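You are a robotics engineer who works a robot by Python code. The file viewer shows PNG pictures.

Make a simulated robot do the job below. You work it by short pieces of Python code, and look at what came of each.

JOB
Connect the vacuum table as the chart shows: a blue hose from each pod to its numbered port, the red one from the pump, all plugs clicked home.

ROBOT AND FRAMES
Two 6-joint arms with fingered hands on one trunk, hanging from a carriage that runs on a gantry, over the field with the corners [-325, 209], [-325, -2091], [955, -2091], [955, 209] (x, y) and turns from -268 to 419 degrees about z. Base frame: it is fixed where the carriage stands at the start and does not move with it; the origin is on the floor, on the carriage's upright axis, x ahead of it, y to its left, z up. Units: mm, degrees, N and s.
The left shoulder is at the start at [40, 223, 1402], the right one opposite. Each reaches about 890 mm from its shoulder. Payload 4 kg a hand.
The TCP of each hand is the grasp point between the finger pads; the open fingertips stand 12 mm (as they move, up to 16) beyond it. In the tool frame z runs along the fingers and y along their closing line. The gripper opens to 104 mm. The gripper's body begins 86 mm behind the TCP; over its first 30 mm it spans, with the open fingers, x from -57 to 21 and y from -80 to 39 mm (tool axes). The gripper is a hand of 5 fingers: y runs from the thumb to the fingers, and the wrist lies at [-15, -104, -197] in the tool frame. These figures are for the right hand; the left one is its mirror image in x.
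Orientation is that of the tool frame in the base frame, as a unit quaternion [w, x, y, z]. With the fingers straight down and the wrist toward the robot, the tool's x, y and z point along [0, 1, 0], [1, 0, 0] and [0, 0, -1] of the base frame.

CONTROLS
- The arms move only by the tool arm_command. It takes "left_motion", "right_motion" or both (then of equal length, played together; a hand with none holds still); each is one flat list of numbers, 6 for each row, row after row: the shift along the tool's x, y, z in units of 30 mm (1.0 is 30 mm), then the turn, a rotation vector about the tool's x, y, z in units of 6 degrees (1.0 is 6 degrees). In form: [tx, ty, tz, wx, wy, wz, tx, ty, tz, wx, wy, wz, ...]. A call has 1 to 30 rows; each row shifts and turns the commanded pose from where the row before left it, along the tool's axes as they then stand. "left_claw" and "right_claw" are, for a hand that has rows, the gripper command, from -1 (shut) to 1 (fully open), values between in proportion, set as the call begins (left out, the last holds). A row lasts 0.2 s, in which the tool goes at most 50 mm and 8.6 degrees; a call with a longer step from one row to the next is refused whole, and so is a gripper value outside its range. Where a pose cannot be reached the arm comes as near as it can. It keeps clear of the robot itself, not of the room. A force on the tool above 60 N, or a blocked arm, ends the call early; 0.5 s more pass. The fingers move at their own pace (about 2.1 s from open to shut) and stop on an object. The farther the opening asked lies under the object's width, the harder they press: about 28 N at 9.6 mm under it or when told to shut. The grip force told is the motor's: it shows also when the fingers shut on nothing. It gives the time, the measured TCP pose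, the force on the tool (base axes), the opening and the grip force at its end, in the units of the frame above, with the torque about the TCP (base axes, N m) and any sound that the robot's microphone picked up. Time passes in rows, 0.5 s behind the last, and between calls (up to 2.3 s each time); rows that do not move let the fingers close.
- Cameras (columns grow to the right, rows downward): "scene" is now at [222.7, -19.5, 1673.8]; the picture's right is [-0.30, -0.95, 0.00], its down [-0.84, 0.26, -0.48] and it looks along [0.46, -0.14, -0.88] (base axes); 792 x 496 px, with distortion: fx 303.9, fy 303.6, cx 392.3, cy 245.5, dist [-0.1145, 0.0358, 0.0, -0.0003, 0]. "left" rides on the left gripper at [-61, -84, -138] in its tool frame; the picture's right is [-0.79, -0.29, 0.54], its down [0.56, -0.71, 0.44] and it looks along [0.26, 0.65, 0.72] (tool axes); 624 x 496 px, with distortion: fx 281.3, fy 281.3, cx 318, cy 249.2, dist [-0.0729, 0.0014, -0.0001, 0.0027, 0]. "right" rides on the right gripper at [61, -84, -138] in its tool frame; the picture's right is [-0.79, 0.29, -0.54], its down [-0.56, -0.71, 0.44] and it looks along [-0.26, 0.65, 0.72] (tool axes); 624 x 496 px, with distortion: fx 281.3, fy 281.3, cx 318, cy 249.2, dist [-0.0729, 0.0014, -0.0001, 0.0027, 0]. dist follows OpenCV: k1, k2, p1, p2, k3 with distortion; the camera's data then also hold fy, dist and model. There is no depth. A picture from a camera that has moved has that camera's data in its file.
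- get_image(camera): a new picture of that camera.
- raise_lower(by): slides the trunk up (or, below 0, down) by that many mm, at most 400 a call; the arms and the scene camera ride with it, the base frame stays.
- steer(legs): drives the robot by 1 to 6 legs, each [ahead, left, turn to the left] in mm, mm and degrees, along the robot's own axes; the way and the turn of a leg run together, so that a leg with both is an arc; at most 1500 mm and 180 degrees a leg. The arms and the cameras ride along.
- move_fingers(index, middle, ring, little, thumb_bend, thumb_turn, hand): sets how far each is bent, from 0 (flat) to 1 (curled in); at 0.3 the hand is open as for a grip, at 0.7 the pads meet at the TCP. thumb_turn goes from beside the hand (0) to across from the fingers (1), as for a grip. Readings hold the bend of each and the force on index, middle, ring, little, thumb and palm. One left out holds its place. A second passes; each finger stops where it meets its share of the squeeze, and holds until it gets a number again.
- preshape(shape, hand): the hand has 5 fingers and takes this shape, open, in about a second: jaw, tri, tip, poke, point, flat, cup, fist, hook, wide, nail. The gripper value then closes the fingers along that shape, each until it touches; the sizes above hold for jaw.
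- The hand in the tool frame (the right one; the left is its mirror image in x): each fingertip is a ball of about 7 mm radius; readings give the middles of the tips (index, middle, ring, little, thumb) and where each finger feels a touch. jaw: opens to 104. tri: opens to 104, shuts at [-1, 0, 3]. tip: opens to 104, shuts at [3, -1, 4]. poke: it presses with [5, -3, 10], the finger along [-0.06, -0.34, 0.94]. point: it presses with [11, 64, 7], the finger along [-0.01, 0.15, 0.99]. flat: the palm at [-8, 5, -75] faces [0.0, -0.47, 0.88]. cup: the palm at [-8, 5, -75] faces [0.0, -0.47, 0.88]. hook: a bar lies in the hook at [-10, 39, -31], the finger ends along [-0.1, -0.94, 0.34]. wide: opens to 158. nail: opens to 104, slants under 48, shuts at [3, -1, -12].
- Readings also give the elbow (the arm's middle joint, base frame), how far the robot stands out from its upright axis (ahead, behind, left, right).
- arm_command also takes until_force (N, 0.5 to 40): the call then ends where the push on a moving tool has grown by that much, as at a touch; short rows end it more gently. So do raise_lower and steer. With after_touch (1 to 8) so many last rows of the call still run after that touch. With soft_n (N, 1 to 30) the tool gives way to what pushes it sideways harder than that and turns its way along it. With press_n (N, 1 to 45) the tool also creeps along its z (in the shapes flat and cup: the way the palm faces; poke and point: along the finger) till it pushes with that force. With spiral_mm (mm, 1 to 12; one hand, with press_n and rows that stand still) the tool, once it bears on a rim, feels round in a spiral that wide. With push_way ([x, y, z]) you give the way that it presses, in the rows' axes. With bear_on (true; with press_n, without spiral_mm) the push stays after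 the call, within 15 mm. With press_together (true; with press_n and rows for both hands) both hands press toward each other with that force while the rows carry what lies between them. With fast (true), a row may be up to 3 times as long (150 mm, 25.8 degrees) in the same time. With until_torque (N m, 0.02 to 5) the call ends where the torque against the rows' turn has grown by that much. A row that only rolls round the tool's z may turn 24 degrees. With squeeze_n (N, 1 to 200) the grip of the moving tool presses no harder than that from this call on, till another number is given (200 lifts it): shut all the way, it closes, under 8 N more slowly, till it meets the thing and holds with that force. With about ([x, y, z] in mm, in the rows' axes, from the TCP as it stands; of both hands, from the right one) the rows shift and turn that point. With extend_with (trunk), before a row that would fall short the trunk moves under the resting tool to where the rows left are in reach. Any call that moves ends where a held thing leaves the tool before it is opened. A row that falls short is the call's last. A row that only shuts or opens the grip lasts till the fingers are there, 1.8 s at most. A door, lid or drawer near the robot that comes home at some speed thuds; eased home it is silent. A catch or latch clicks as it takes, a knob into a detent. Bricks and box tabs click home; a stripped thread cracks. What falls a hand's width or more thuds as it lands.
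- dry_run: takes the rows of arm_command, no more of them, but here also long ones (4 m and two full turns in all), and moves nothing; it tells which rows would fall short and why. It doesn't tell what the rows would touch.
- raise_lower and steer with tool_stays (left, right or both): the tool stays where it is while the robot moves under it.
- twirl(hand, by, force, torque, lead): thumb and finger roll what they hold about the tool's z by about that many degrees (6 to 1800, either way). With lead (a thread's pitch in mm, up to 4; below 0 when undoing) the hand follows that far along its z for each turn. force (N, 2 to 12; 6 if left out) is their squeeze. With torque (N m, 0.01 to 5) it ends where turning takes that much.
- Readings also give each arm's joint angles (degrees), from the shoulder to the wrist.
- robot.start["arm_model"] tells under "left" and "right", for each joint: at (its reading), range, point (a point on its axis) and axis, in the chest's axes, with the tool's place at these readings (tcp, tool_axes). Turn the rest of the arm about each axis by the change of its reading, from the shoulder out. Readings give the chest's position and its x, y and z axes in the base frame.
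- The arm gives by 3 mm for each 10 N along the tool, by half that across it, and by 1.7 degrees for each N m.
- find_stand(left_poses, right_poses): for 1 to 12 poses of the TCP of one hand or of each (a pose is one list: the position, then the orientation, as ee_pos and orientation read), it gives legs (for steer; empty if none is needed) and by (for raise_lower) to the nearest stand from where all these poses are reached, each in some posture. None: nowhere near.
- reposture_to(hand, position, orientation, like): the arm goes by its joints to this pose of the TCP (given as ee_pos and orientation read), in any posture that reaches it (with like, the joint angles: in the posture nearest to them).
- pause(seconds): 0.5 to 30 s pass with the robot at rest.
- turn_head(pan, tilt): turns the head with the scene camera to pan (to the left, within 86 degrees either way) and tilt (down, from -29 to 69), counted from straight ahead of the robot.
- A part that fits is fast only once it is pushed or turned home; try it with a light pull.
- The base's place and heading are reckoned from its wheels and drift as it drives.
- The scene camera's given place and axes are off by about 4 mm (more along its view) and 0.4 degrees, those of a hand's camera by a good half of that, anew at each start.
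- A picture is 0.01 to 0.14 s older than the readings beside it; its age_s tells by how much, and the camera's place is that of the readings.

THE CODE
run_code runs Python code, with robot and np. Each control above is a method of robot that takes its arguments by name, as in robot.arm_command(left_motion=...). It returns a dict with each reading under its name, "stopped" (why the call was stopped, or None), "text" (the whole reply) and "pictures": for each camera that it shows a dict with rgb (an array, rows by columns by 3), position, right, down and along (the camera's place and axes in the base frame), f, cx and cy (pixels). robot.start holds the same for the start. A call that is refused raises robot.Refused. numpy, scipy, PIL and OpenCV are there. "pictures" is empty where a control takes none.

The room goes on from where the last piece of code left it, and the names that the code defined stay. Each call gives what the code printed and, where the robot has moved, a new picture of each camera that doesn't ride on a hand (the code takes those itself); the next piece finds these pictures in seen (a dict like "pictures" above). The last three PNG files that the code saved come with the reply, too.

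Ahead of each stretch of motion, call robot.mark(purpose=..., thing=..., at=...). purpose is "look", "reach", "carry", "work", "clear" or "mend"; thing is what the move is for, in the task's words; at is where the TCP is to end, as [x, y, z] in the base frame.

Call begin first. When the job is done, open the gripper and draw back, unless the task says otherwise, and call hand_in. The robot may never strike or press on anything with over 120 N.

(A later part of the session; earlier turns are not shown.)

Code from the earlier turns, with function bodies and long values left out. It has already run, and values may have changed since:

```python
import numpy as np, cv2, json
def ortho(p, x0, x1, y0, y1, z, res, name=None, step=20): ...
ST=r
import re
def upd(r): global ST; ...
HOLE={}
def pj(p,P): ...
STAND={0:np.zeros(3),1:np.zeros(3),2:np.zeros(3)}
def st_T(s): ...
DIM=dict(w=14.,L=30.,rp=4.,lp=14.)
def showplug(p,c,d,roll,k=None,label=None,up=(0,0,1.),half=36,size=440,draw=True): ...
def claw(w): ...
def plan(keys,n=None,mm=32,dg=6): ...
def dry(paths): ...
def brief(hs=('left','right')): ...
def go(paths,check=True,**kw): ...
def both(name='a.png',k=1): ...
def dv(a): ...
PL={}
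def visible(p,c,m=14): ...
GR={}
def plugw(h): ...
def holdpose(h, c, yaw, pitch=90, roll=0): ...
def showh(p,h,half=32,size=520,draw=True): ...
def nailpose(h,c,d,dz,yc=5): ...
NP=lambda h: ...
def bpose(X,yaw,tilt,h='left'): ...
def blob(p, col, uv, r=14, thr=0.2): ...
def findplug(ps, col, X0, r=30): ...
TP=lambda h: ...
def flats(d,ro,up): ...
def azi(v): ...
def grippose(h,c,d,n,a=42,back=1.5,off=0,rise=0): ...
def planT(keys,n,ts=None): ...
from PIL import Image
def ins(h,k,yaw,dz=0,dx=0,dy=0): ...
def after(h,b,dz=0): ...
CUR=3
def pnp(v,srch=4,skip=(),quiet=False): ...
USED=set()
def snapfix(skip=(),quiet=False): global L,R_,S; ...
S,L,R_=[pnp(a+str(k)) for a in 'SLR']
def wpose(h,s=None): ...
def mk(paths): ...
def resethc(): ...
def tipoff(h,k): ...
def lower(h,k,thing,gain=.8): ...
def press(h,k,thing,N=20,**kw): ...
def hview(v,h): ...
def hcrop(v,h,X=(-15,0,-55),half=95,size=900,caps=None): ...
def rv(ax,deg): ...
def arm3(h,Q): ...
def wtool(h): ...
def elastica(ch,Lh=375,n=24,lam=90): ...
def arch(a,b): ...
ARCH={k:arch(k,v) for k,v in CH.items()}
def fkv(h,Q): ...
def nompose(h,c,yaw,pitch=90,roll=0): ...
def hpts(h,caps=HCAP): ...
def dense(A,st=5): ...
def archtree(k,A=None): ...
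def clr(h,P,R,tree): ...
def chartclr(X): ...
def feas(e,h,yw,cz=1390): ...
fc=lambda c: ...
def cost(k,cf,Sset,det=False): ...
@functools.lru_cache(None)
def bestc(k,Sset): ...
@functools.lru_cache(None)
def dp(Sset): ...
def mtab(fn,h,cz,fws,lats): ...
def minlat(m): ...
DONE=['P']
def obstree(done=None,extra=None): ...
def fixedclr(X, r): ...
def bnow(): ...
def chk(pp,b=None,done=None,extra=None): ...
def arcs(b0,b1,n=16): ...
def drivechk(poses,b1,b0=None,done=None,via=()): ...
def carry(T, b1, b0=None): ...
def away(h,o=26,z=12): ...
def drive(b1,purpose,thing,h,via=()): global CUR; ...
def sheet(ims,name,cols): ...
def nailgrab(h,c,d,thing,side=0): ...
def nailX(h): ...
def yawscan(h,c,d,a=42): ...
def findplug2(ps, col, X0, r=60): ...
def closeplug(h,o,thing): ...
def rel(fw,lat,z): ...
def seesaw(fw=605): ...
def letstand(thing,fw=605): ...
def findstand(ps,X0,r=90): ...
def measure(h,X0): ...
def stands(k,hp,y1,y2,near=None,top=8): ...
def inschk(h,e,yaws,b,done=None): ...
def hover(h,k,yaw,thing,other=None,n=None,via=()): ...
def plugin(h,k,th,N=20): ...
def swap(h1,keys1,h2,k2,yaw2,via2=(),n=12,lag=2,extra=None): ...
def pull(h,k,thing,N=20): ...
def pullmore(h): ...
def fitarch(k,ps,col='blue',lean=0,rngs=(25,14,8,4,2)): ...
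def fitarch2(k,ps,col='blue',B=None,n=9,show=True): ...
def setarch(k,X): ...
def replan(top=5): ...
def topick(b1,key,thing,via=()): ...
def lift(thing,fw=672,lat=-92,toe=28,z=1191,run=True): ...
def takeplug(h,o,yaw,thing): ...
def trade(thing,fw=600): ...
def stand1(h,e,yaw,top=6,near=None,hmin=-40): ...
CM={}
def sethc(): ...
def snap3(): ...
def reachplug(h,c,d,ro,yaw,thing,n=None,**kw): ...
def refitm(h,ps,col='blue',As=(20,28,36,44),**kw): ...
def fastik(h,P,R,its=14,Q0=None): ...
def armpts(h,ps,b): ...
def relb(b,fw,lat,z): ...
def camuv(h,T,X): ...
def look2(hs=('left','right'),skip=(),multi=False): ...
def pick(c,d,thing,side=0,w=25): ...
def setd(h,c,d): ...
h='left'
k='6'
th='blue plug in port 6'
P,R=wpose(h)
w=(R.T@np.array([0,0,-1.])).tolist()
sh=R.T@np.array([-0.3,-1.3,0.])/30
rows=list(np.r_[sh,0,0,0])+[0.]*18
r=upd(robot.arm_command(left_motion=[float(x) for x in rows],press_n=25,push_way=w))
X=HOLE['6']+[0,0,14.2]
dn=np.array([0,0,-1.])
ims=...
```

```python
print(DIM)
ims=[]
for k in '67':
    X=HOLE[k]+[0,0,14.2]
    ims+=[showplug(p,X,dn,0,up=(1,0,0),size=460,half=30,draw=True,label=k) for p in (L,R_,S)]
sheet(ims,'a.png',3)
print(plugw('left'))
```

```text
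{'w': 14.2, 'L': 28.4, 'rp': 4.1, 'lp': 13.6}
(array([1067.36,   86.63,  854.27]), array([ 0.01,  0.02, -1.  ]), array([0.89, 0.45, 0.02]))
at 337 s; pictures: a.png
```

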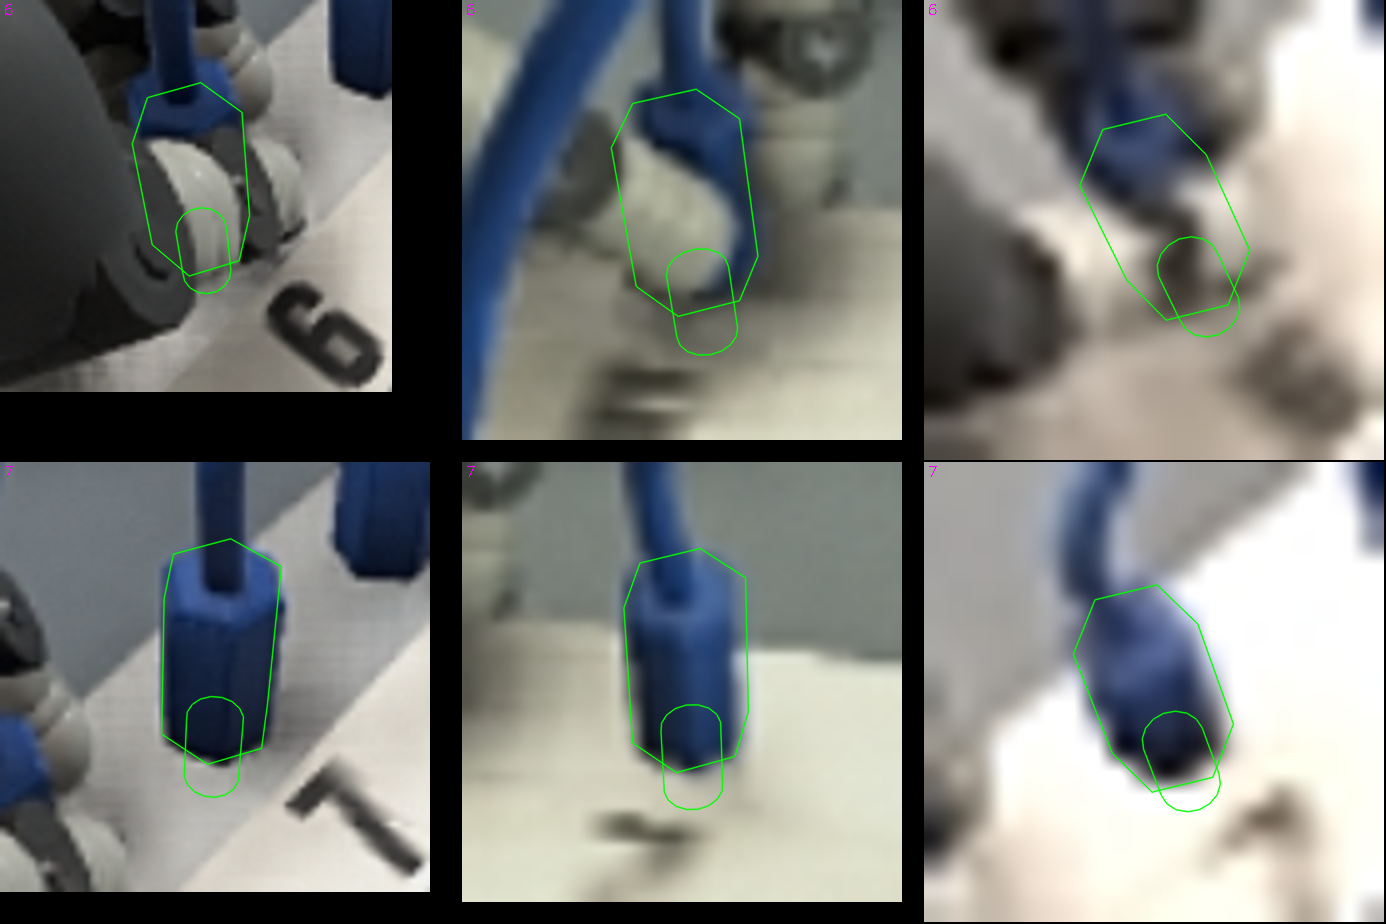

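```python
h='left';k='6'
def press2(h,k,thing,dxy,N=22):
    P,R=wpose(h);w=(R.T@np.array([0,0,-1.])).tolist()
    sh=R.T@np.r_[dxy,0.]/30/2
    rows=list(np.r_[sh,0,0,0])*2+[0.]*18
    robot.mark(purpose='work',thing='press home '+thing,at=(P+np.r_[dxy,-2]).round(0).tolist())
    r=upd(robot.arm_command(**{h+'_motion':[float(x) for x in rows]},press_n=N,push_way=w));brief([h]);print('tip',tipoff(h,k))
    for l in r['text'].split('\n'):
        if not re.match(r'(left|right|time_s|trunk travel|robot x|stands out|chest|head pan)',l): print('>>',l)
    return 'heard' in r['text']
def seat(k,ks=None):
    resethc();snapfix(skip=(k,),quiet=True);sethc()
    X=HOLE[k]+[0,0,14.2]
    sheet([showplug(p,X,np.array([0,0,-1.]),0,up=(1,0,0),size=460,half=30,draw=True,label=k) for p in (L,R_,S) if visible(p,X,5)],'a.png',3)
ok=press2(h,k,th,np.array([-1.5,-2.8]),22);print(ok)
seat('6')
```

```text
heard snap
left P [1069.    84.9  857.9] F [0.3, -4.7, 24.3] w 7.0 g 28.0 tips [-5.9, 7.0, 3.3] [-2.8, -10.8, 2.2] ff [12.5, 16.8, 0.0, 0.1, 29.6, 0.0] q [30.8, -9.0, 0.0, 51.0, 27.4, -40.0, -4.9]
tip (array([  3.2,   3. , -18.3]), array([ 0.02,  0.02, -1.  ]))
>> heard: snap
True
at 338 s; pictures: scene, a.png
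```

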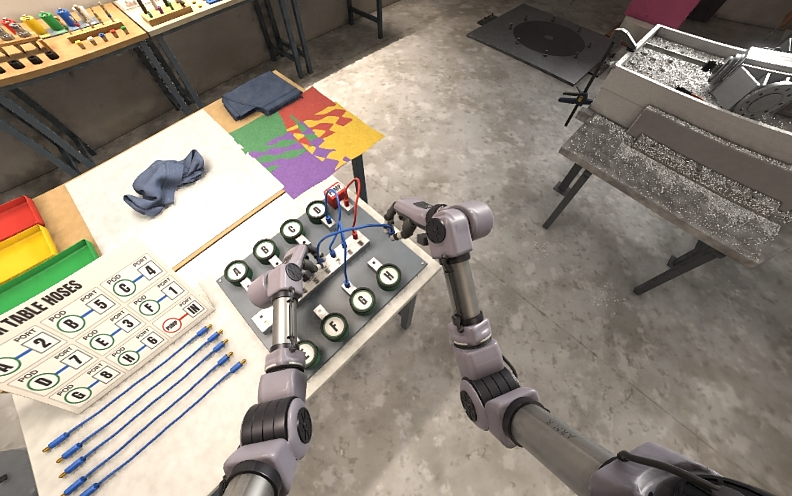

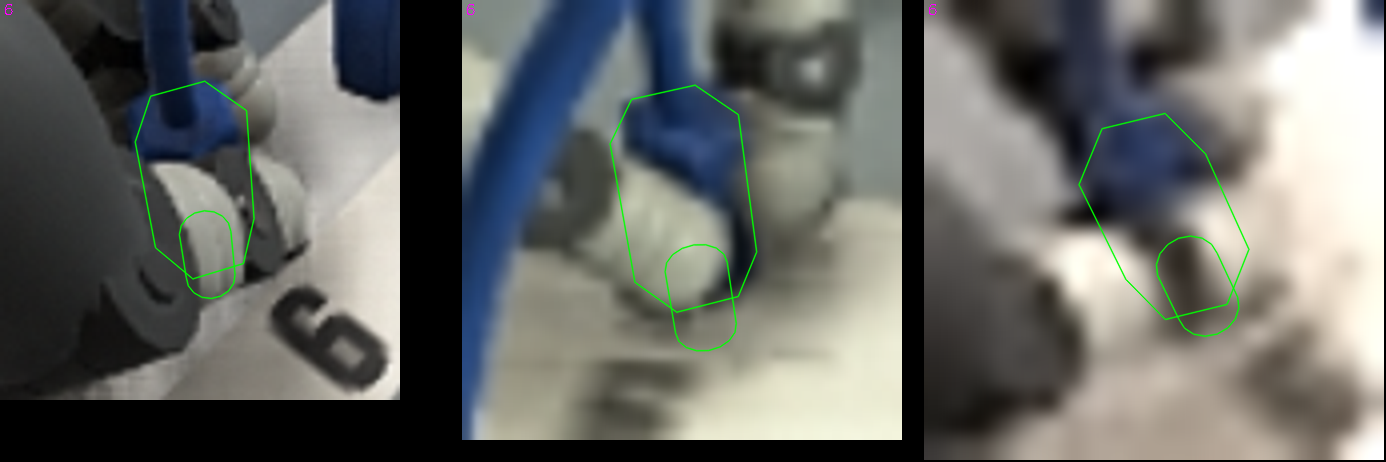

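```python
print('pull',pull('left','6',th,24));USED.add('6')
def press(h,k,thing,N=21,**kw):
    P,R=wpose(h);A,_=st_T(STAND[CUR]);F=A@np.array(ST[h+'_contact_force']);z=R[:,2]
    dxy=0.3*F[:2]+z[:2]*0.2*(-z[2])*max(0,N-F[2])
    n=np.linalg.norm(dxy);dxy=dxy*min(1,3.2/max(n,1e-6));print('side',F.round(1),dxy.round(1))
    return press2(h,k,thing,dxy,N)
look2(['right'],multi=True)
print(GR['right'])
```

```text
left err [-1.6 -1.7 -7.8] 0.5 deg
>> left joints allow a turn about the tool's z of: [30.0, -70.0]
left P [1065.8   82.3  859.6] F [4.7, 4.8, 5.5] w 6.9 g 27.9 tips [-5.9, 7.0, 3.3] [-2.9, -9.9, 1.7] ff [13.6, 19.0, 0.0, 0.0, 24.2, 0.1] q [30.2, -9.2, 0.0, 52.4, 26.2, -40.8, -3.9]
left err [-0.3 -0.8 -3.9] 0.2 deg
>> left joints allow a turn about the tool's z of: [30.0, -70.0]
left P [1065.5   81.5  859.2] F [5.2, 5.2, -0.5] w 6.5 g 28.1 tips [-5.9, 7.0, 3.3] [-1.7, -10.5, 2.0] ff [12.9, 19.3, 0.0, 0.0, 23.3, 0.1] q [30.1, -9.2, 0.0, 52.8, 25.9, -41.2, -3.6]
tip (array([ -0.9,  -0.8, -17. ]), array([ 0.  ,  0.01, -1.  ]))
pull -0.5
S115 n [-0.11  0.08 -0.24  0.01 -0.01  0.11] {'1': 0.7, '3': 3.9, 'B': 0.2, 'C': 0.5, 'E': 2.1, 'H': 0.1}
L115 n [-0.62  0.01 -0.24 -0.   -0.14 -0.16] {'4': 0.0, 'H': 0.1}
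R115 n [ 0.5  -1.17  0.18  0.02 -0.04 -0.08] {'1': 0.1, '2': 0.1, '3': 0.0, '4': 0.0, '5': 0.0, 'C': 0.2, 'F': 0.2, 'H': 0.1}
20 0 [-5.3  0.3  7.8] [-0.34 -0.05  0.94] 0 0
20 30 [-5.3  0.3  7.8] [-0.34 -0.05  0.94] 30 0
28 0 [-5.3  0.3  7.8] [-0.47 -0.05  0.88] 25 0
28 30 [-5.3  0.3  7.8] [-0.47 -0.05  0.88] 12 0
36 0 [-5.3  0.3  7.8] [-0.59 -0.05  0.81] 0 0
36 30 [-5.3  0.3  7.8] [-0.59 -0.05  0.81] 30 0
44 0 [-5.3  0.3  7.8] [-0.69 -0.05  0.72] 0 0
44 30 [-5.3  0.3  7.8] [-0.69 -0.05  0.72] 30 0
right in hand [-5.3  0.3  7.8] [-0.34 -0.05  0.94] [-0.02  1.    0.05]
{'c': array([-5.27,  0.28,  7.76]), 'd': array([-0.34, -0.05,  0.94]), 'u': array([-0.02,  1.  ,  0.05])}
at 340 s; pictures: scene, a.png, b.png
```

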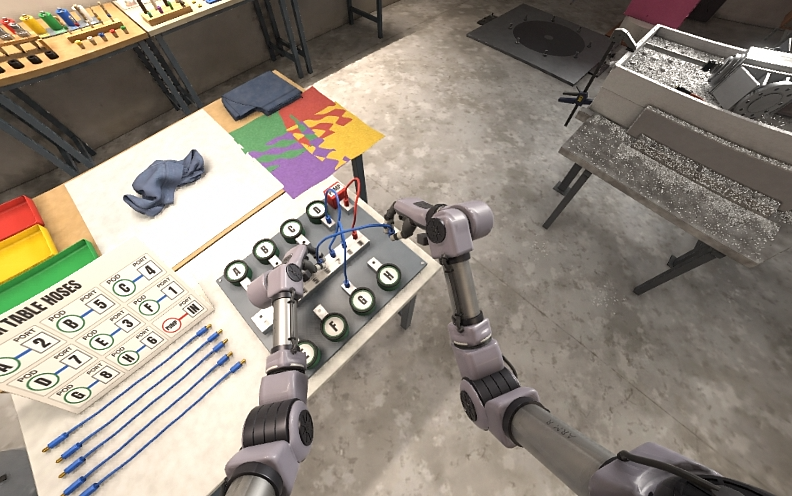

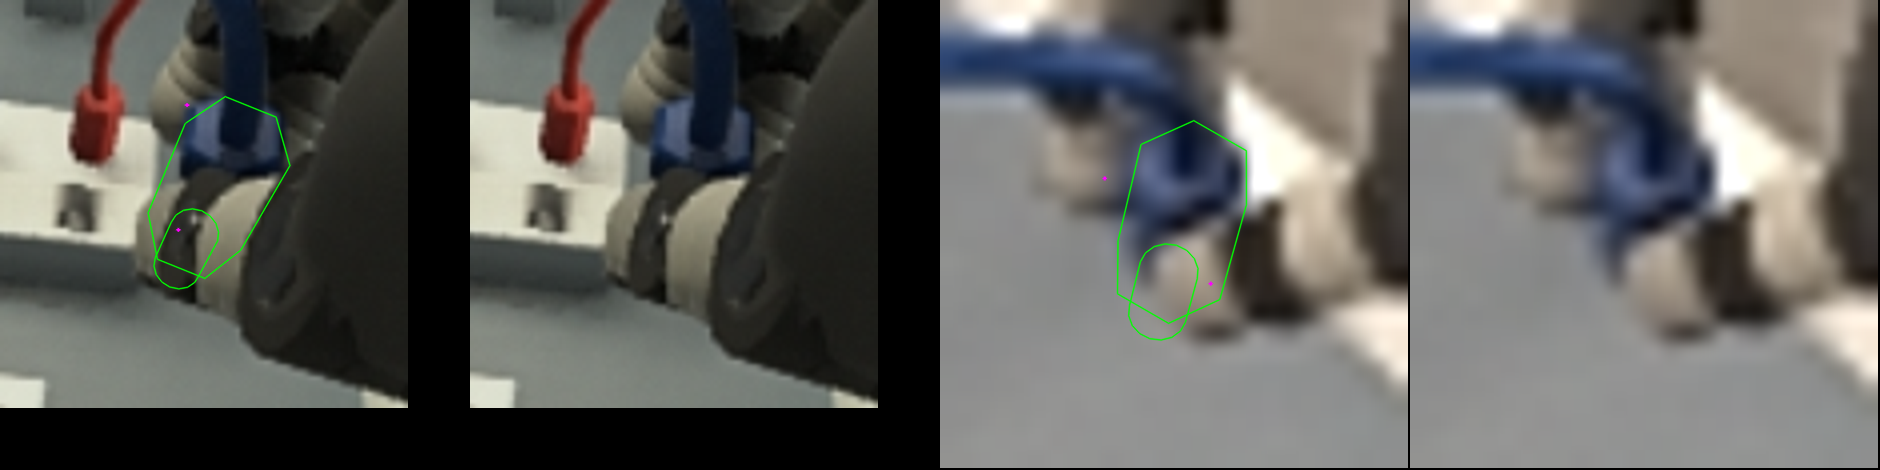

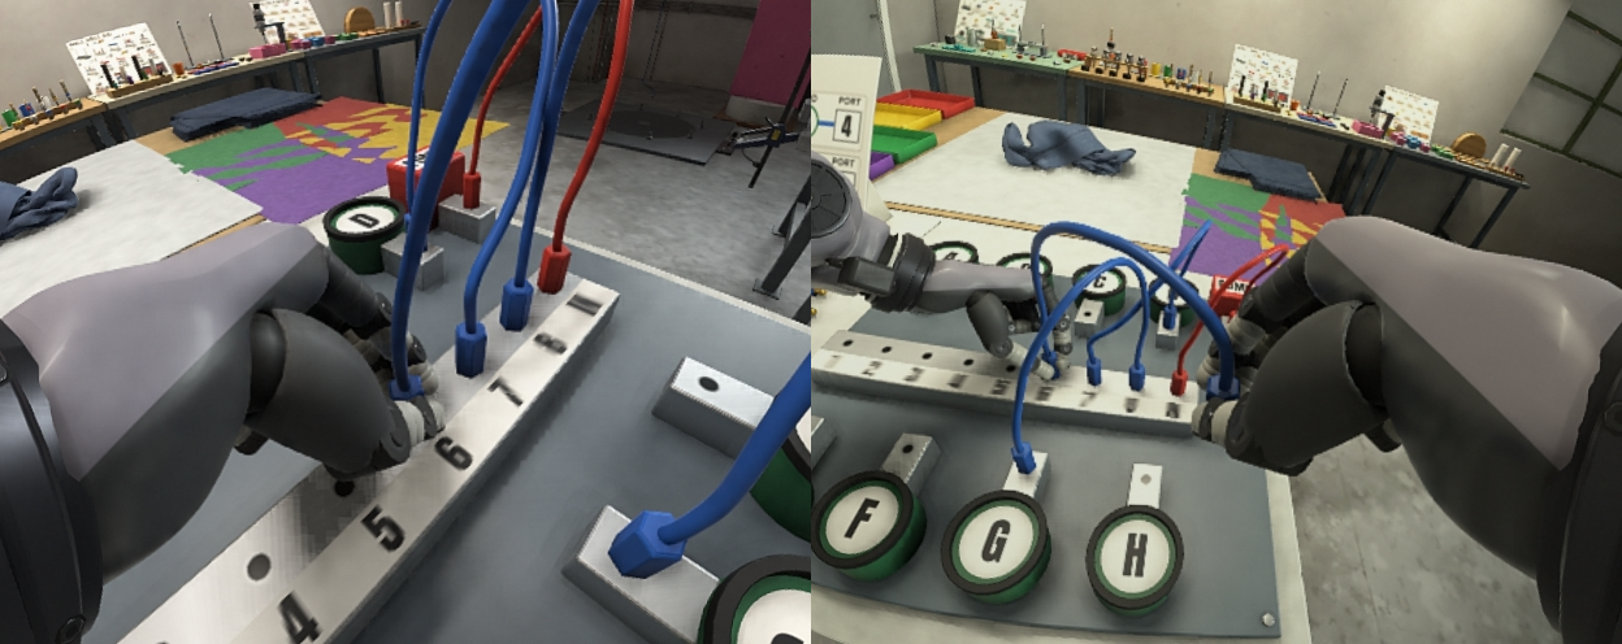

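```python
P,R=wpose('left');robot.mark(purpose='work',thing='light pull on '+th,at=(P+[1,1,1]).round(0).tolist())
go({'left':[(P+np.array([0.8,0.8,2.4]),R)]},check=False)
ims=[]
for a in (28,36,44):
    setd('right',(-5.3,.3,7.8),(-np.sin(np.radians(a)),-.08,np.cos(np.radians(a))))
    ims+=[showh(R_,'right',size=420),showh(S,'right',size=420)]
sheet(ims,'a.png',2)
```

```text
left err [-0.9 -1.1 -2. ] 0.1 deg
>> left joints allow a turn about the tool's z of: [30.0, -70.0]
left P [1065.5   81.6  860.3] F [4.1, 5.9, -4.2] w 6.2 g 28.0 tips [-5.9, 7.0, 3.3] [-1.7, -10.5, 2.0] ff [11.9, 19.6, 0.0, 0.1, 22.7, 0.0] q [30.1, -9.4, 0.0, 52.8, 25.5, -41.4, -3.3]
at 340 s; pictures: scene, a.png
```

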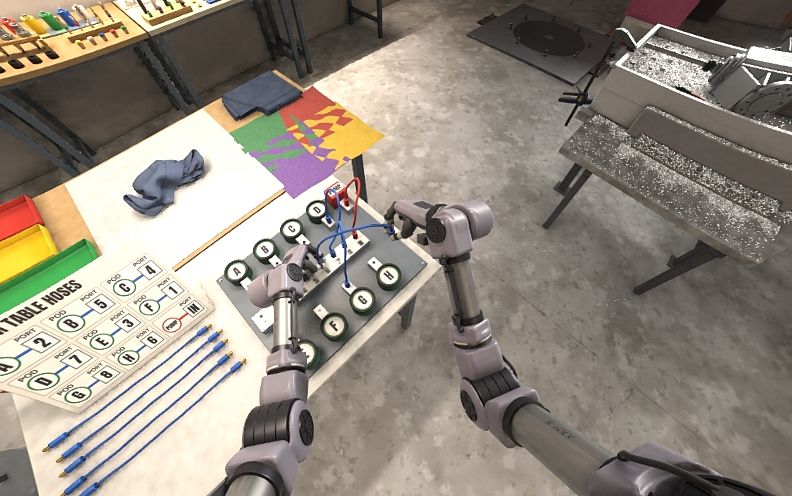

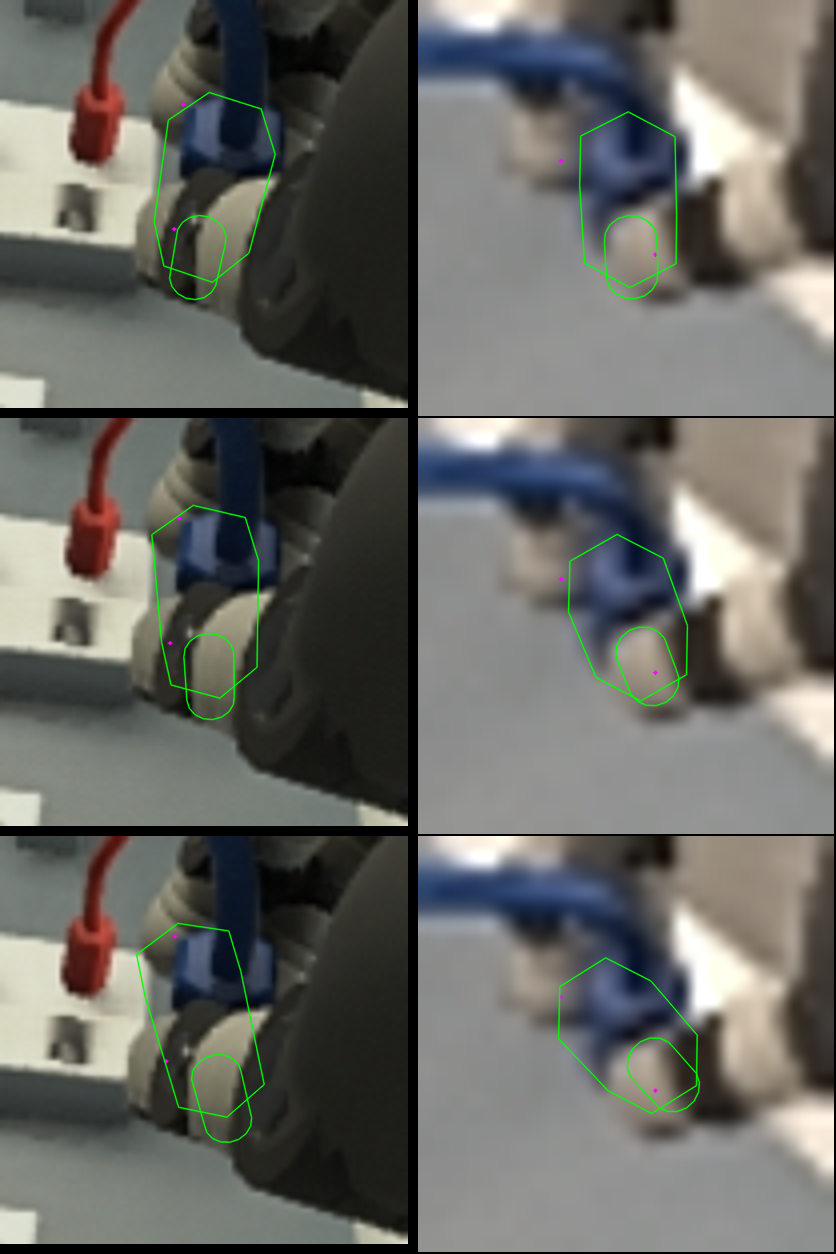

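```python
setd('right',(-7.2,-.1,7.),(-.48,-.08,.87))
print(wpose('left')[0],azi(wpose('left')[1][:,1]),wpose('right')[0],azi(wpose('right')[1][:,1]),plugw('right'))
inschk('right','H',[50,60,70,80,90],bnow())
```

```text
[1065.49   81.56  860.3 ] 60.24933363984889 [1206.35  -67.91 1035.03] 74.01485957034818 (array([1210.27,  -67.54, 1025.79]), array([ 0.1 ,  0.06, -0.99]), array([0.27, 0.95, 0.16]))
right H [(50, 'm-4', 'J4 67', 'h66', 'f13'), (60, 'm0', 'J4 66', 'h63', 'f12'), (70, 'm3', 'J4 63', 'h60', 'f11'), (80, 'm8', 'J4 57', 'h58', 'f10'), (90, 'm12', 'J4 46', 'h53', 'f9')]
at 340 s; pictures: none, as the robot has not moved
```

```python
Xh=HOLE['H']+[0,0,35]
for c,y in (((1000,110,905),30),((1010,110,905),40),((1010,100,905),20),((1000,70,915),30),((1000,60,915),20)):
    T=nompose('left',c,y);print(c,y,camuv('left',T,Xh),(T[0]+T[1]@CM['left'][0]).round(0))
ob=nompose('left',(1005,85,912),30)
via=holdpose('right',(1196,-45,950),73,88)
pp=swap('left',[away('left'),ob],'right','H',72,[via],n=11)
```

```text
(1000, 110, 905) 30 (472, 215, 'dist', 351) [ 898.   93. 1050.]
(1010, 110, 905) 40 (505, 239, 'dist', 334) [ 912.   75. 1050.]
(1010, 100, 905) 20 (433, 205, 'dist', 346) [ 906.  101. 1050.]
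(1000, 70, 915) 30 (433, 216, 'dist', 345) [ 898.   53. 1060.]
(1000, 60, 915) 20 (396, 206, 'dist', 348) [ 896.   61. 1060.]
left marg [6, 6, 7, 8, 9, 11, 14, 16, 18, 20, 22, 23, 23] J4min 42 J6 -71 -41
   hoses [16, 16, 24, 35, 45, 53, 63, 71, 79, 83, 86, 87, 88] 
   fixed [85, 85, 81, 76, 75, 75, 75, 76, 78, 81, 84, 86, 88]
right marg [6, 6, 6, 6, 6, 6, 5, 5, 5, 5, 5, 5, 5] J4min 69 J6 -78 -56
   hoses [93, 93, 93, 93, 89, 84, 80, 78, 78, 73, 66, 62, 60] 
   fixed [169, 169, 169, 169, 159, 145, 126, 106, 85, 65, 48, 36, 29]
   hands [181, 181, 188, 199, 208, 220, 219, 205, 193, 182, 175, 170, 167]
at 340 s; pictures: none, as the robot has not moved
```

```python
thH='blue plug into pod H'
robot.mark(purpose='carry',thing=thH,at=pp['right'][-1][0].round(0).tolist())
r=go(pp,left_claw=claw(26))
look2(['right'],skip=('H',),multi=True);print(tipoff('right','H'))
```

```text
left err [-1.  -0.9 -0.1] 0.4 deg
right err [ 0.   0.1 -1.9] 0.1 deg
>> left joints allow a turn about the tool's z of: [0.0, -100.0]
>> right joints allow a turn about the tool's z of: [20.0, -50.0]
left P [1001.4   85.8  917.2] F [-0.4, -0.6, 0.0] w 27.9 g 0.1 tips [-6.5, 20.0, 4.2] [0.2, -21.1, 2.7] ff [0.0, 0.0, 0.1, 0.0, 0.0, 0.0] q [43.7, 3.6, 0.0, 41.6, 55.9, -72.1, -34.3]
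right P [1177.3  -19.4  887.8] F [0.5, 0.0, 0.6] w 6.0 g 27.9 tips [6.3, 6.8, 3.3] [-0.5, -12.2, 3.1] ff [13.3, 13.9, 0.0, 0.1, 23.3, 0.0] q [24.0, -8.1, 0.0, 69.1, 27.0, -55.7, -8.5]
S116 n [ 0.19  0.04 -0.45 -0.04 -0.01 -0.01] {'1': 0.1, '2': 0.1, '3': 0.1, '4': 0.1, '5': 1.0, 'A': 0.0, 'C': 0.1}
L116 n [ 0.28  0.85 -1.53 -0.12 -0.14 -0.08] {'3': 0.1, '4': 0.3, 'B': 0.1, 'F': 0.1}
R116 n [-1.02 -1.71  0.63  0.14 -0.1  -0.11] {'2': 0.1, '3': 0.0, '4': 0.2, '5': 0.4, 'C': 1.8, 'F': 0.2}
20 0 [-6.9  0.3  4.8] [-0.39 -0.07  0.92] 16 26.9
20 30 [-6.9  0.4  4.8] [-0.37 -0.07  0.93] 19 27.0
28 0 [-6.8  0.3  4.7] [-0.39 -0.07  0.92] 16 27.1
28 30 [-5.2  0.4  5.4] [-0.46 -0.07  0.89] 16 24.7
36 0 [-7.3  0.1  5.1] [-0.42 -0.06  0.91] 12 28.3
36 30 [-6.7  0.4  5. ] [-0.4  -0.06  0.92] 18 26.0
44 0 [-8.4  0.4  5.8] [-0.45 -0.08  0.89] 29 25.3
44 30 [-7.3  0.2  5.3] [-0.44 -0.07  0.9 ] 15 26.4
right in hand [-7.3  0.1  5.1] [-0.42 -0.06  0.91] [-0.21  0.98 -0.03]
(array([-1.9,  0.9, 12.3]), array([-0.06,  0.05, -1.  ]))
at 345 s; pictures: scene, a.png, b.png
```

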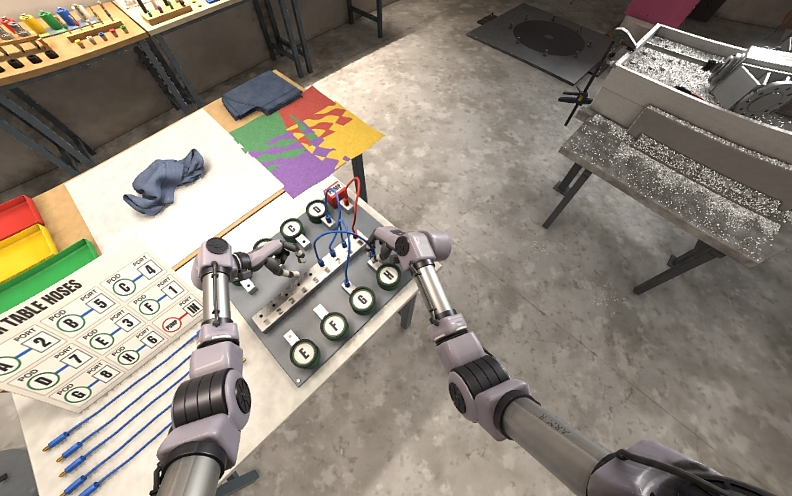

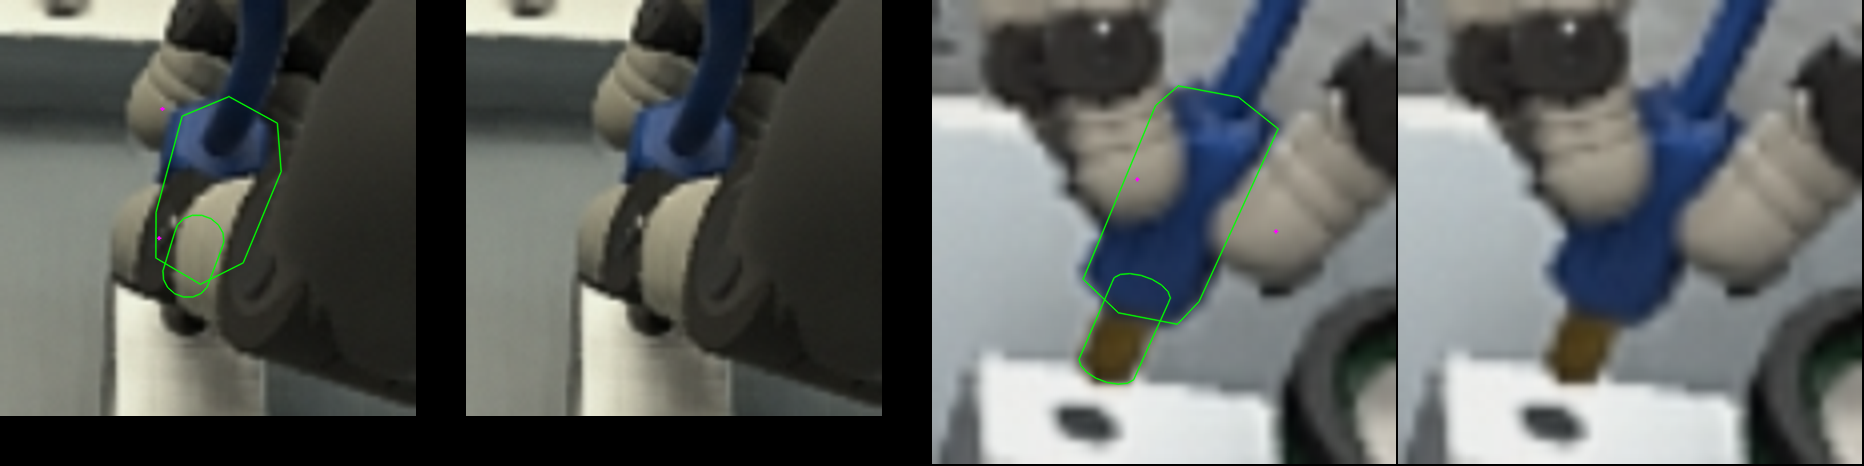

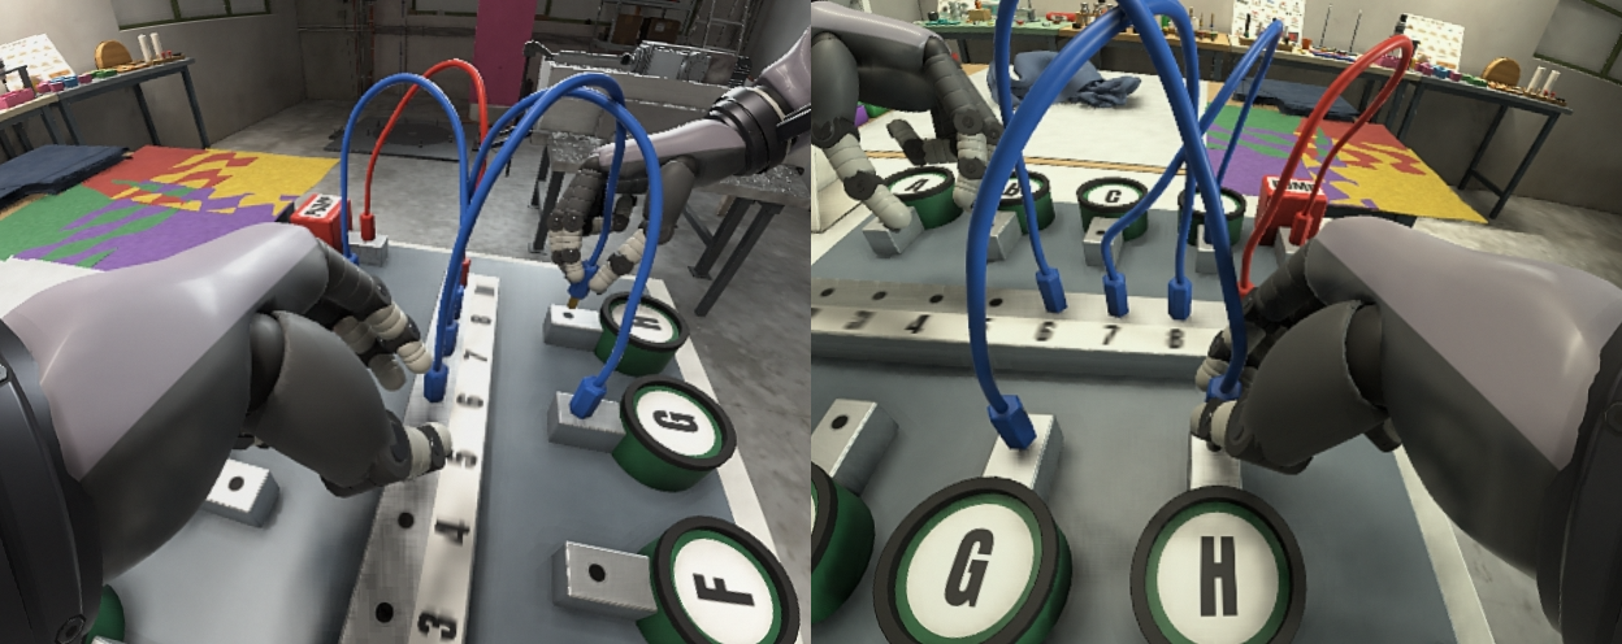

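```python
ok=plugin('right','H',thH,N=21);print(ok)
```

```text
STOPPED: stopped in row 7 (right hand): the force on the tool changed by as much as was asked; the commanded pose now lies on the row's line, as far along as the tool got
right err [ 1.9 -1.1  6.2] 0.2 deg
>> right joints allow a turn about the tool's z of: [20.0, -40.0]
>> stopped in row 7 (right hand): the force on the tool changed by as much as was asked; the commanded pose now lies on the row's line, as far along as the tool got
right P [1178.1  -20.3  867.2] F [0.2, -1.6, 0.4] w 6.1 g 28.2 tips [6.3, 6.8, 3.3] [-0.5, -12.2, 3.1] ff [13.2, 16.1, 0.0, 0.0, 25.7, 0.0] q [25.2, -9.0, 0.0, 64.2, 23.1, -52.8, -9.4]
tip (array([ 2. , -1. , -8.8]), array([-0.01,  0.01, -1.  ]))
side [ 0.2 -1.6  0.4] [-1.4  0.2]
heard snap
right P [1177.2  -18.7  861.5] F [0.2, -7.3, 19.8] w 7.3 g 27.8 tips [5.3, 6.9, 1.6] [0.1, -12.1, 3.8] ff [12.9, 14.9, 0.1, 0.1, 30.5, 0.0] q [25.6, -8.9, 0.0, 62.2, 24.0, -51.0, -10.3]
tip (array([  1. ,   0.9, -14.5]), array([-0.01,  0.02, -1.  ]))
>> heard: snap
right err [-0.8  0.3 -9.5] 0.3 deg
>> right joints allow a turn about the tool's z of: [20.0, -40.0]
right P [1176.4  -19.   861.5] F [3.1, 0.2, 1.4] w 6.5 g 27.9 tips [5.9, 8.5, 2.8] [-0.4, -10.5, 1.6] ff [12.3, 17.1, 0.0, 0.0, 24.7, 0.1] q [25.1, -9.0, 0.0, 63.2, 23.4, -51.6, -10.0]
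right err [-1.2 -1.7 -2.6] 0.2 deg
>> right joints allow a turn about the tool's z of: [20.0, -40.0]
right P [1175.2  -20.7  861.6] F [4.0, 1.3, -2.7] w 6.1 g 28.0 tips [5.9, 8.5, 2.8] [-0.4, -10.5, 1.6] ff [11.9, 17.3, 0.0, 0.0, 23.9, 0.0] q [25.1, -9.1, 0.0, 63.4, 23.3, -51.8, -9.9]
tip (array([ -0.8,  -1.3, -14.3]), array([-0.01,  0.01, -1.  ]))
pull -2.7
True
at 350 s; pictures: scene, a.png
```

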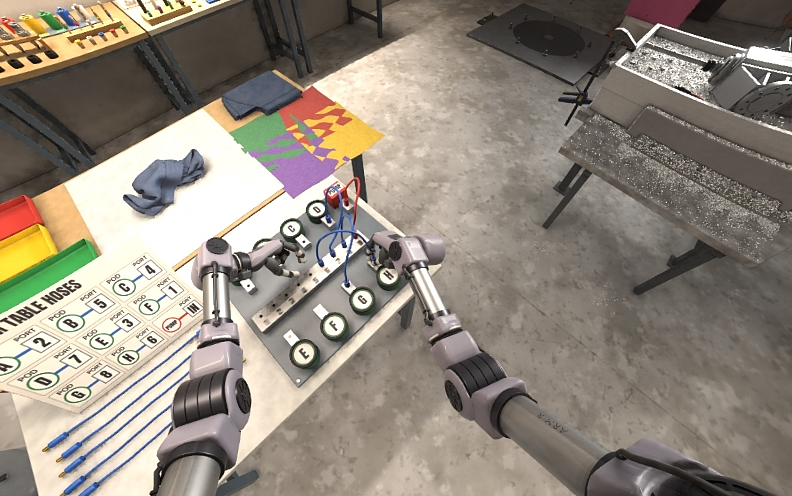

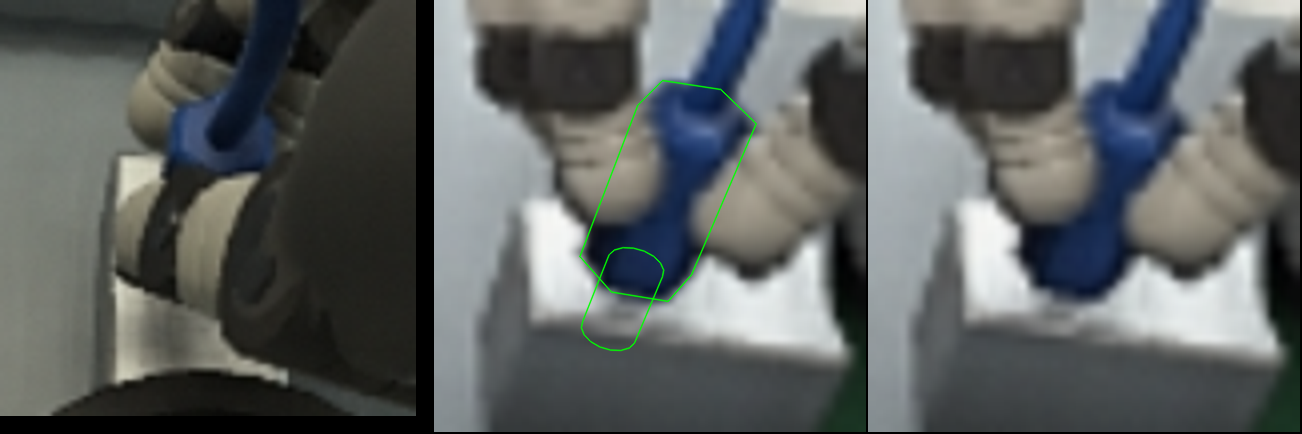

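```python
X=fitarch2('H',[L,R_,S]);setarch('H',X)
try:
    Xg=fitarch2('G',[L,R_,S],B=ARCH['G'][:-1]);setarch('G',Xg)
except Exception as e: print(e)
def showarch(ps,name='a.png',sc=1.3):
    ims=[]
    for p in ps:
        im=cv2.resize(p['rgb'],None,fx=sc,fy=sc,interpolation=cv2.INTER_CUBIC).copy()
        for k in DONE:
            for x in ARCH[k]:
                if (x-p['position'])@p['R'][:,2]>20 and visible(p,x,0):
                    u=pj(p,x)[0];cv2.circle(im,(int((u[0]+.5)*sc),int((u[1]+.5)*sc)),1,(0,255,0),-1)
        ims.append(im)
    sheet(ims,name,len(ims))
showarch([L,R_]);replan()
print({k:(v[0].round(0),v[1].round(2)) for k,v in PL.items()})
```

```text
H lean -5 toward -132 score 2.6
[49, 30, 15]
[[1180.0, -20.0, 869.0], [1179.0, -16.0, 914.0], [1171.0, -6.0, 959.0], [1157.0, 4.0, 1001.0], [1128.0, 31.0, 1022.0], [1094.0, 58.0, 1005.0], [1075.0, 75.0, 965.0], [1065.0, 82.0, 918.0], [1065.0, 84.0, 869.0]] 377.72689292743934
[55, 30, 31]
[[1075.0, -20.0, 869.0], [1082.0, -21.0, 916.0], [1098.0, -12.0, 959.0], [1115.0, 6.0, 998.0], [1138.0, 39.0, 1018.0], [1162.0, 72.0, 1001.0], [1168.0, 88.0, 960.0], [1159.0, 87.0, 915.0], [1155.0, 84.0, 869.0]] 371.63521101377387
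7.6 ('C', 'B', 'E', 'A', 'F') {'C': np.float64(7.6), 'B': np.float64(8.2), 'E': np.float64(10.6), 'A': np.float64(9.5), 'F': np.float64(25.9)}
C 4
    (0.3, 'left', -45, 30, True, 36, 'clr', 31, 21, 'own', 18, 19, False)
    (0.7, 'left', -30, 15, True, 36, 'clr', 43, 39, 'own', 17, 19, True)
    (0.8, 'left', -15, 15, True, 43, 'clr', 53, 39, 'own', 16, 19, True)
    (0.8, 'left', 0, 15, True, 51, 'clr', 63, 39, 'own', 16, 19, True)
    (0.9, 'left', -30, 30, True, 43, 'clr', 43, 21, 'own', 17, 19, True)
B 5
    (3.7, 'left', 15, 0, True, -18, 'clr', 69, 7, 'own', 18, 16, True)
    (3.7, 'left', 0, 0, True, -25, 'clr', 63, 7, 'own', 16, 16, True)
E 3
    (1.0, 'right', 45, 45, True, 77, 'clr', 104, 18, 'own', 17, 13, False)
    (1.1, 'right', 60, 45, True, 84, 'clr', 96, 18, 'own', 18, 13, False)
A 2
    (2.6, 'left', 45, -45, False, -10, 'clr', 77, 18, 'own', 12, 13, False)
    (2.6, 'left', 60, -45, False, -3, 'clr', 79, 18, 'own', 11, 13, False)
F 1
    (0.1, 'right', 45, 75, True, 8, 'clr', 32, 23, 'own', 19, 22, False)
    (0.2, 'right', 45, 60, True, 1, 'clr', 32, 20, 'own', 19, 21, False)
{'b1F': (array([684., 188., 807.]), array([ 1.  , -0.03,  0.  ])), 'b2F': (array([700., 150., 807.]), array([1., 0., 0.])), 'b3F': (array([697., 114., 807.]), array([ 1.  , -0.03,  0.  ])), 'b4F': (array([687.,  74., 807.]), array([1., 0., 0.])), 'b5F': (array([703.,  29., 807.]), array([ 1.  , -0.03,  0.  ])), 'c2F': (array([ 703., -118.,  807.]), array([1.  , 0.07, 0.  ])), 'c3F': (array([ 738., -135.,  807.]), array([1., 0., 0.])), 'c1F': (array([ 725., -150.,  811.]), array([ 0.82, -0.57,  0.  ])), 'b1N': (array([277., 202., 807.]), array([-1.  ,  0.03,  0.  ])), 'b2N': (array([293., 155., 807.]), array([-1.,  0.,  0.])), 'b3N': (array([290., 118., 807.]), array([-1.  ,  0.02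,  0.  ])), 'b4N': (array([280.,  74., 807.]), array([-1.,  0.,  0.])), 'b5N': (array([295.,  36., 807.]), array([-1.  ,  0.02,  0.  ])), 'c1N': (array([345., -30., 807.]), array([-0.99,  0.14,  0.  ])), 'c2N': (array([304., -71., 807.]), array([-0.94,  0.34,  0.  ])), 'c3N': (array([ 330., -138.,  807.]), array([-1.,  0.,  0.])), 'rF': (array([681.,  -8., 807.]), array([ 1.  , -0.04,  0.  ])), 'rN': (array([269.,  -3., 809.]), array([-1.  ,  0.03,  0.  ]))}
at 350 s; pictures: a.png
```

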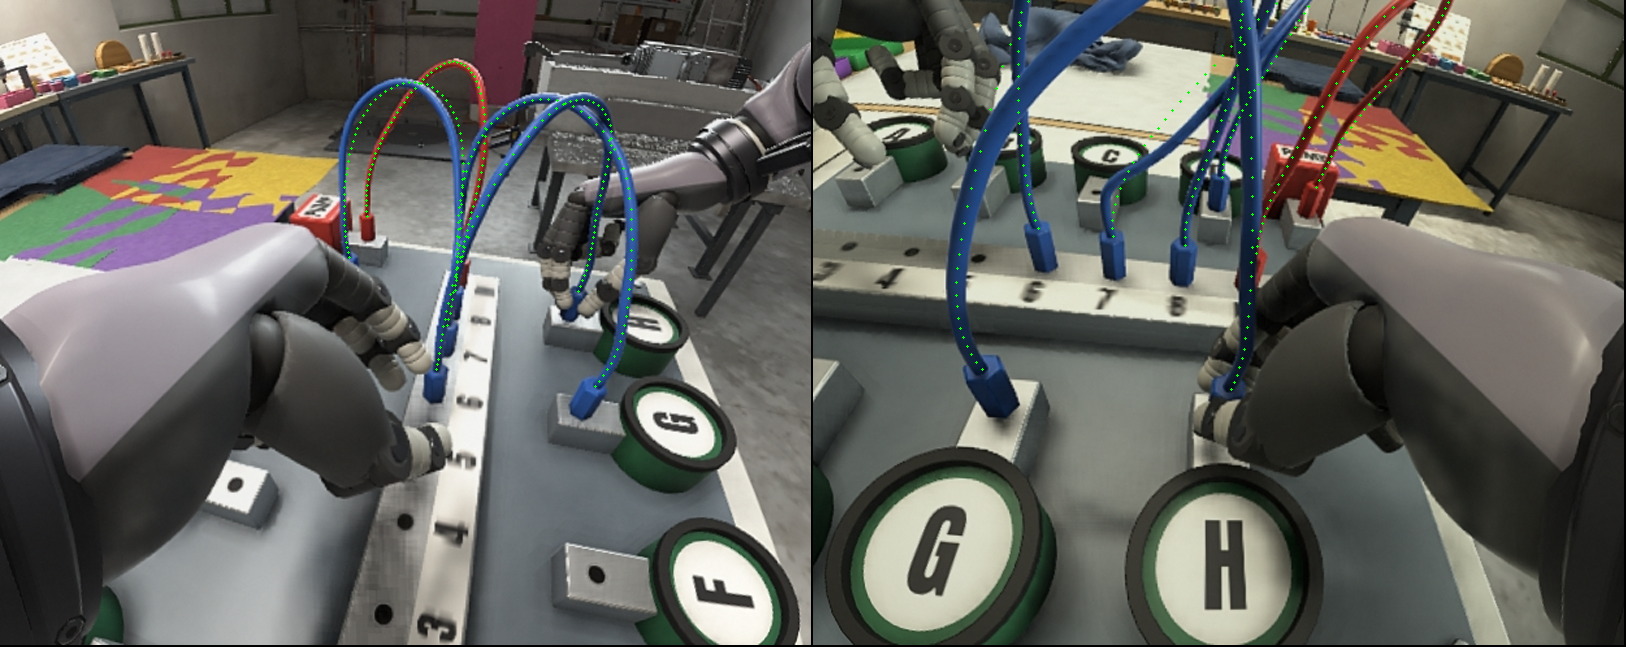

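```python
TH='blue hose for pod C';key='b5N';c,d=PL[key][:2];b1=(535,-600,90,1390)
TRr=bpose(relb(b1,510,125,915),95,38,'right')
kR=[away('right'),nompose('right',(1212,-62,895),70,88),carry(TRr,b1)]
TLp=carry(nailpose('left',c,d,130),b1)
a=plan({'right':kR,'left':[TLp]});pp={h:[wpose(h)]*2+a[h] for h in a};chk(pp);print(TLp[0],kR[-1][0])
drivechk({h:pp[h][-1] for h in pp},b1)
chk({'left':[nailpose('left',c,d,z) for z in(130,60,0)]},b1);print(dry(pp))
```

```text
right marg [4, 4, 6, 7, 9, 11, 12, 12, 11, 11, 10] J4min 63 J6 -68 -51
   hoses [-5, -5, -5, 3, 12, 27, 43, 57, 68, 79, 87] 
   fixed [10, 10, 10, 12, 19, 32, 38, 43, 47, 49, 50]
left marg [23, 23, 22, 21, 19, 17, 15, 13, 11, 10, 10] J4min 41 J6 -72 -62
   hoses [35, 35, 42, 54, 69, 86, 104, 122, 138, 151, 151] 
   fixed [88, 88, 88, 89, 92, 96, 92, 91, 90, 83, 80]
   hands [170, 170, 187, 211, 237, 270, 299, 320, 311, 302, 296]
[902.29 151.69 925.5 ] [1167.89 -135.39  919.2 ]
drive x max 813 y max -525
right drive hoses [87, 74, 60, 44, 45, 55, 69, 96, 130, 166, 204, 242, 272, 300] 
   fixed [50, 51, 49, 49, 51, 49, 49, 50, 49, 50, 63, 68, 88, 118]
left drive hoses [151, 191, 233, 275, 318, 360, 403, 447, 490, 533, 576, 619, 662, 705] 
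   fixed [80, 76, 86, 99, 101, 106, 112, 120, 129, 141, 153, 168, 184, 203]
left marg [10, 10, 12] J4min 40 J6 -62 -35
   hoses [705, 695, 689] 
   fixed [203, 171, 151]
(True, ['every row is in reach'])
at 350 s; pictures: scene
```

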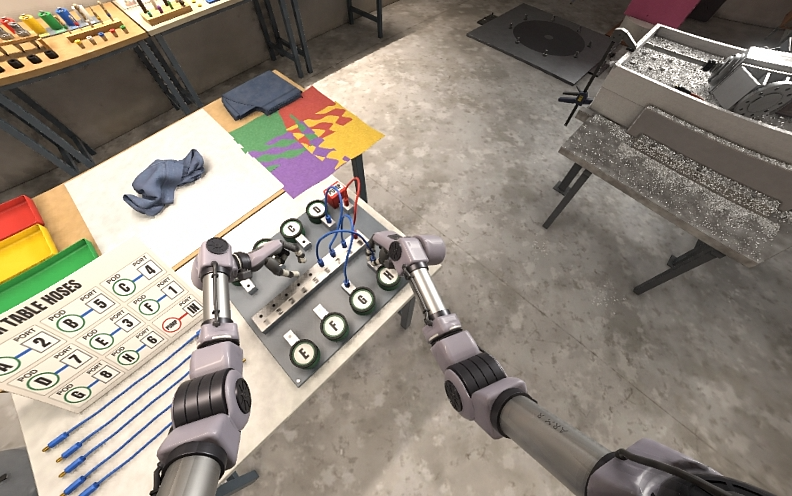

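```python
robot.mark(purpose='clear',thing='blue plug in pod H',at=pp['right'][-1][0].round(0).tolist())
r=go(pp,right_claw=claw(23),check=False)
c,d,ro=topick(b1,key,TH);print(c,d,ro)
Image.fromarray(ortho(L,230,390,-10,130,800,5)).save('b.png')
```

```text
right err [0.2 0.6 2.5] 0.5 deg
left err [ 0.2  0.  -0.9] 0.5 deg
>> left joints allow a turn about the tool's z of: [80.0, -90.0]
>> right joints allow a turn about the tool's z of: [30.0, -110.0]
right P [1168.1 -134.8  921.7] F [0.7, 0.5, -0.2] w 24.6 g 0.1 tips [6.9, 18.7, 4.1] [0.1, -19.5, 2.7] ff [0.0, 0.1, 0.1, 0.0, 0.1, 0.1] q [5.5, -0.8, 0.0, 99.7, 35.1, -68.3, 6.1]
left P [902.4 151.7 924.6] F [-1.0, -0.4, -0.9] w 27.9 g 0.2 tips [-6.5, 20.0, 4.2] [0.2, -21.1, 2.7] ff [0.1, 0.0, 0.0, 0.1, 0.0, 0.1] q [26.7, -4.0, 0.0, 73.0, -6.6, -62.7, 5.5]
[ 534.9 -602.    90.4 1390.4]
S118 n [-0.01  0.16 -0.02 -0.02  0.02 -0.01] {'1': 0.1, '2': 0.0, '3': 0.0, '4': 0.0, '5': 0.1, 'A': 0.1, 'B': 0.0, 'C': 0.0, 'E': 0.1, 'F': 0.0}
L118 no holes
R118 no holes
c [295.69  38.27 807.52] d [-1.    0.06 -0.01] roll -4 n [70, 29] sd [0.9 0.7 0.6 0.3 0.5 1.3] rms 0.59 [-0.6 -0.1  0.7 -0.2]
c [295.24  38.59 807.51] d [-1.    0.06  0.  ] roll -5 n [70] sd [0.2 0.2 0.7 0.3 0.6 1.4] rms 0.61 
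[294.92  36.35 807.1 ] [-1.    0.02  0.  ]
[295.24  38.59 807.51] [-1.    0.06  0.  ] -4.5503510591550365
at 360 s; pictures: scene, a.png, b.png
```

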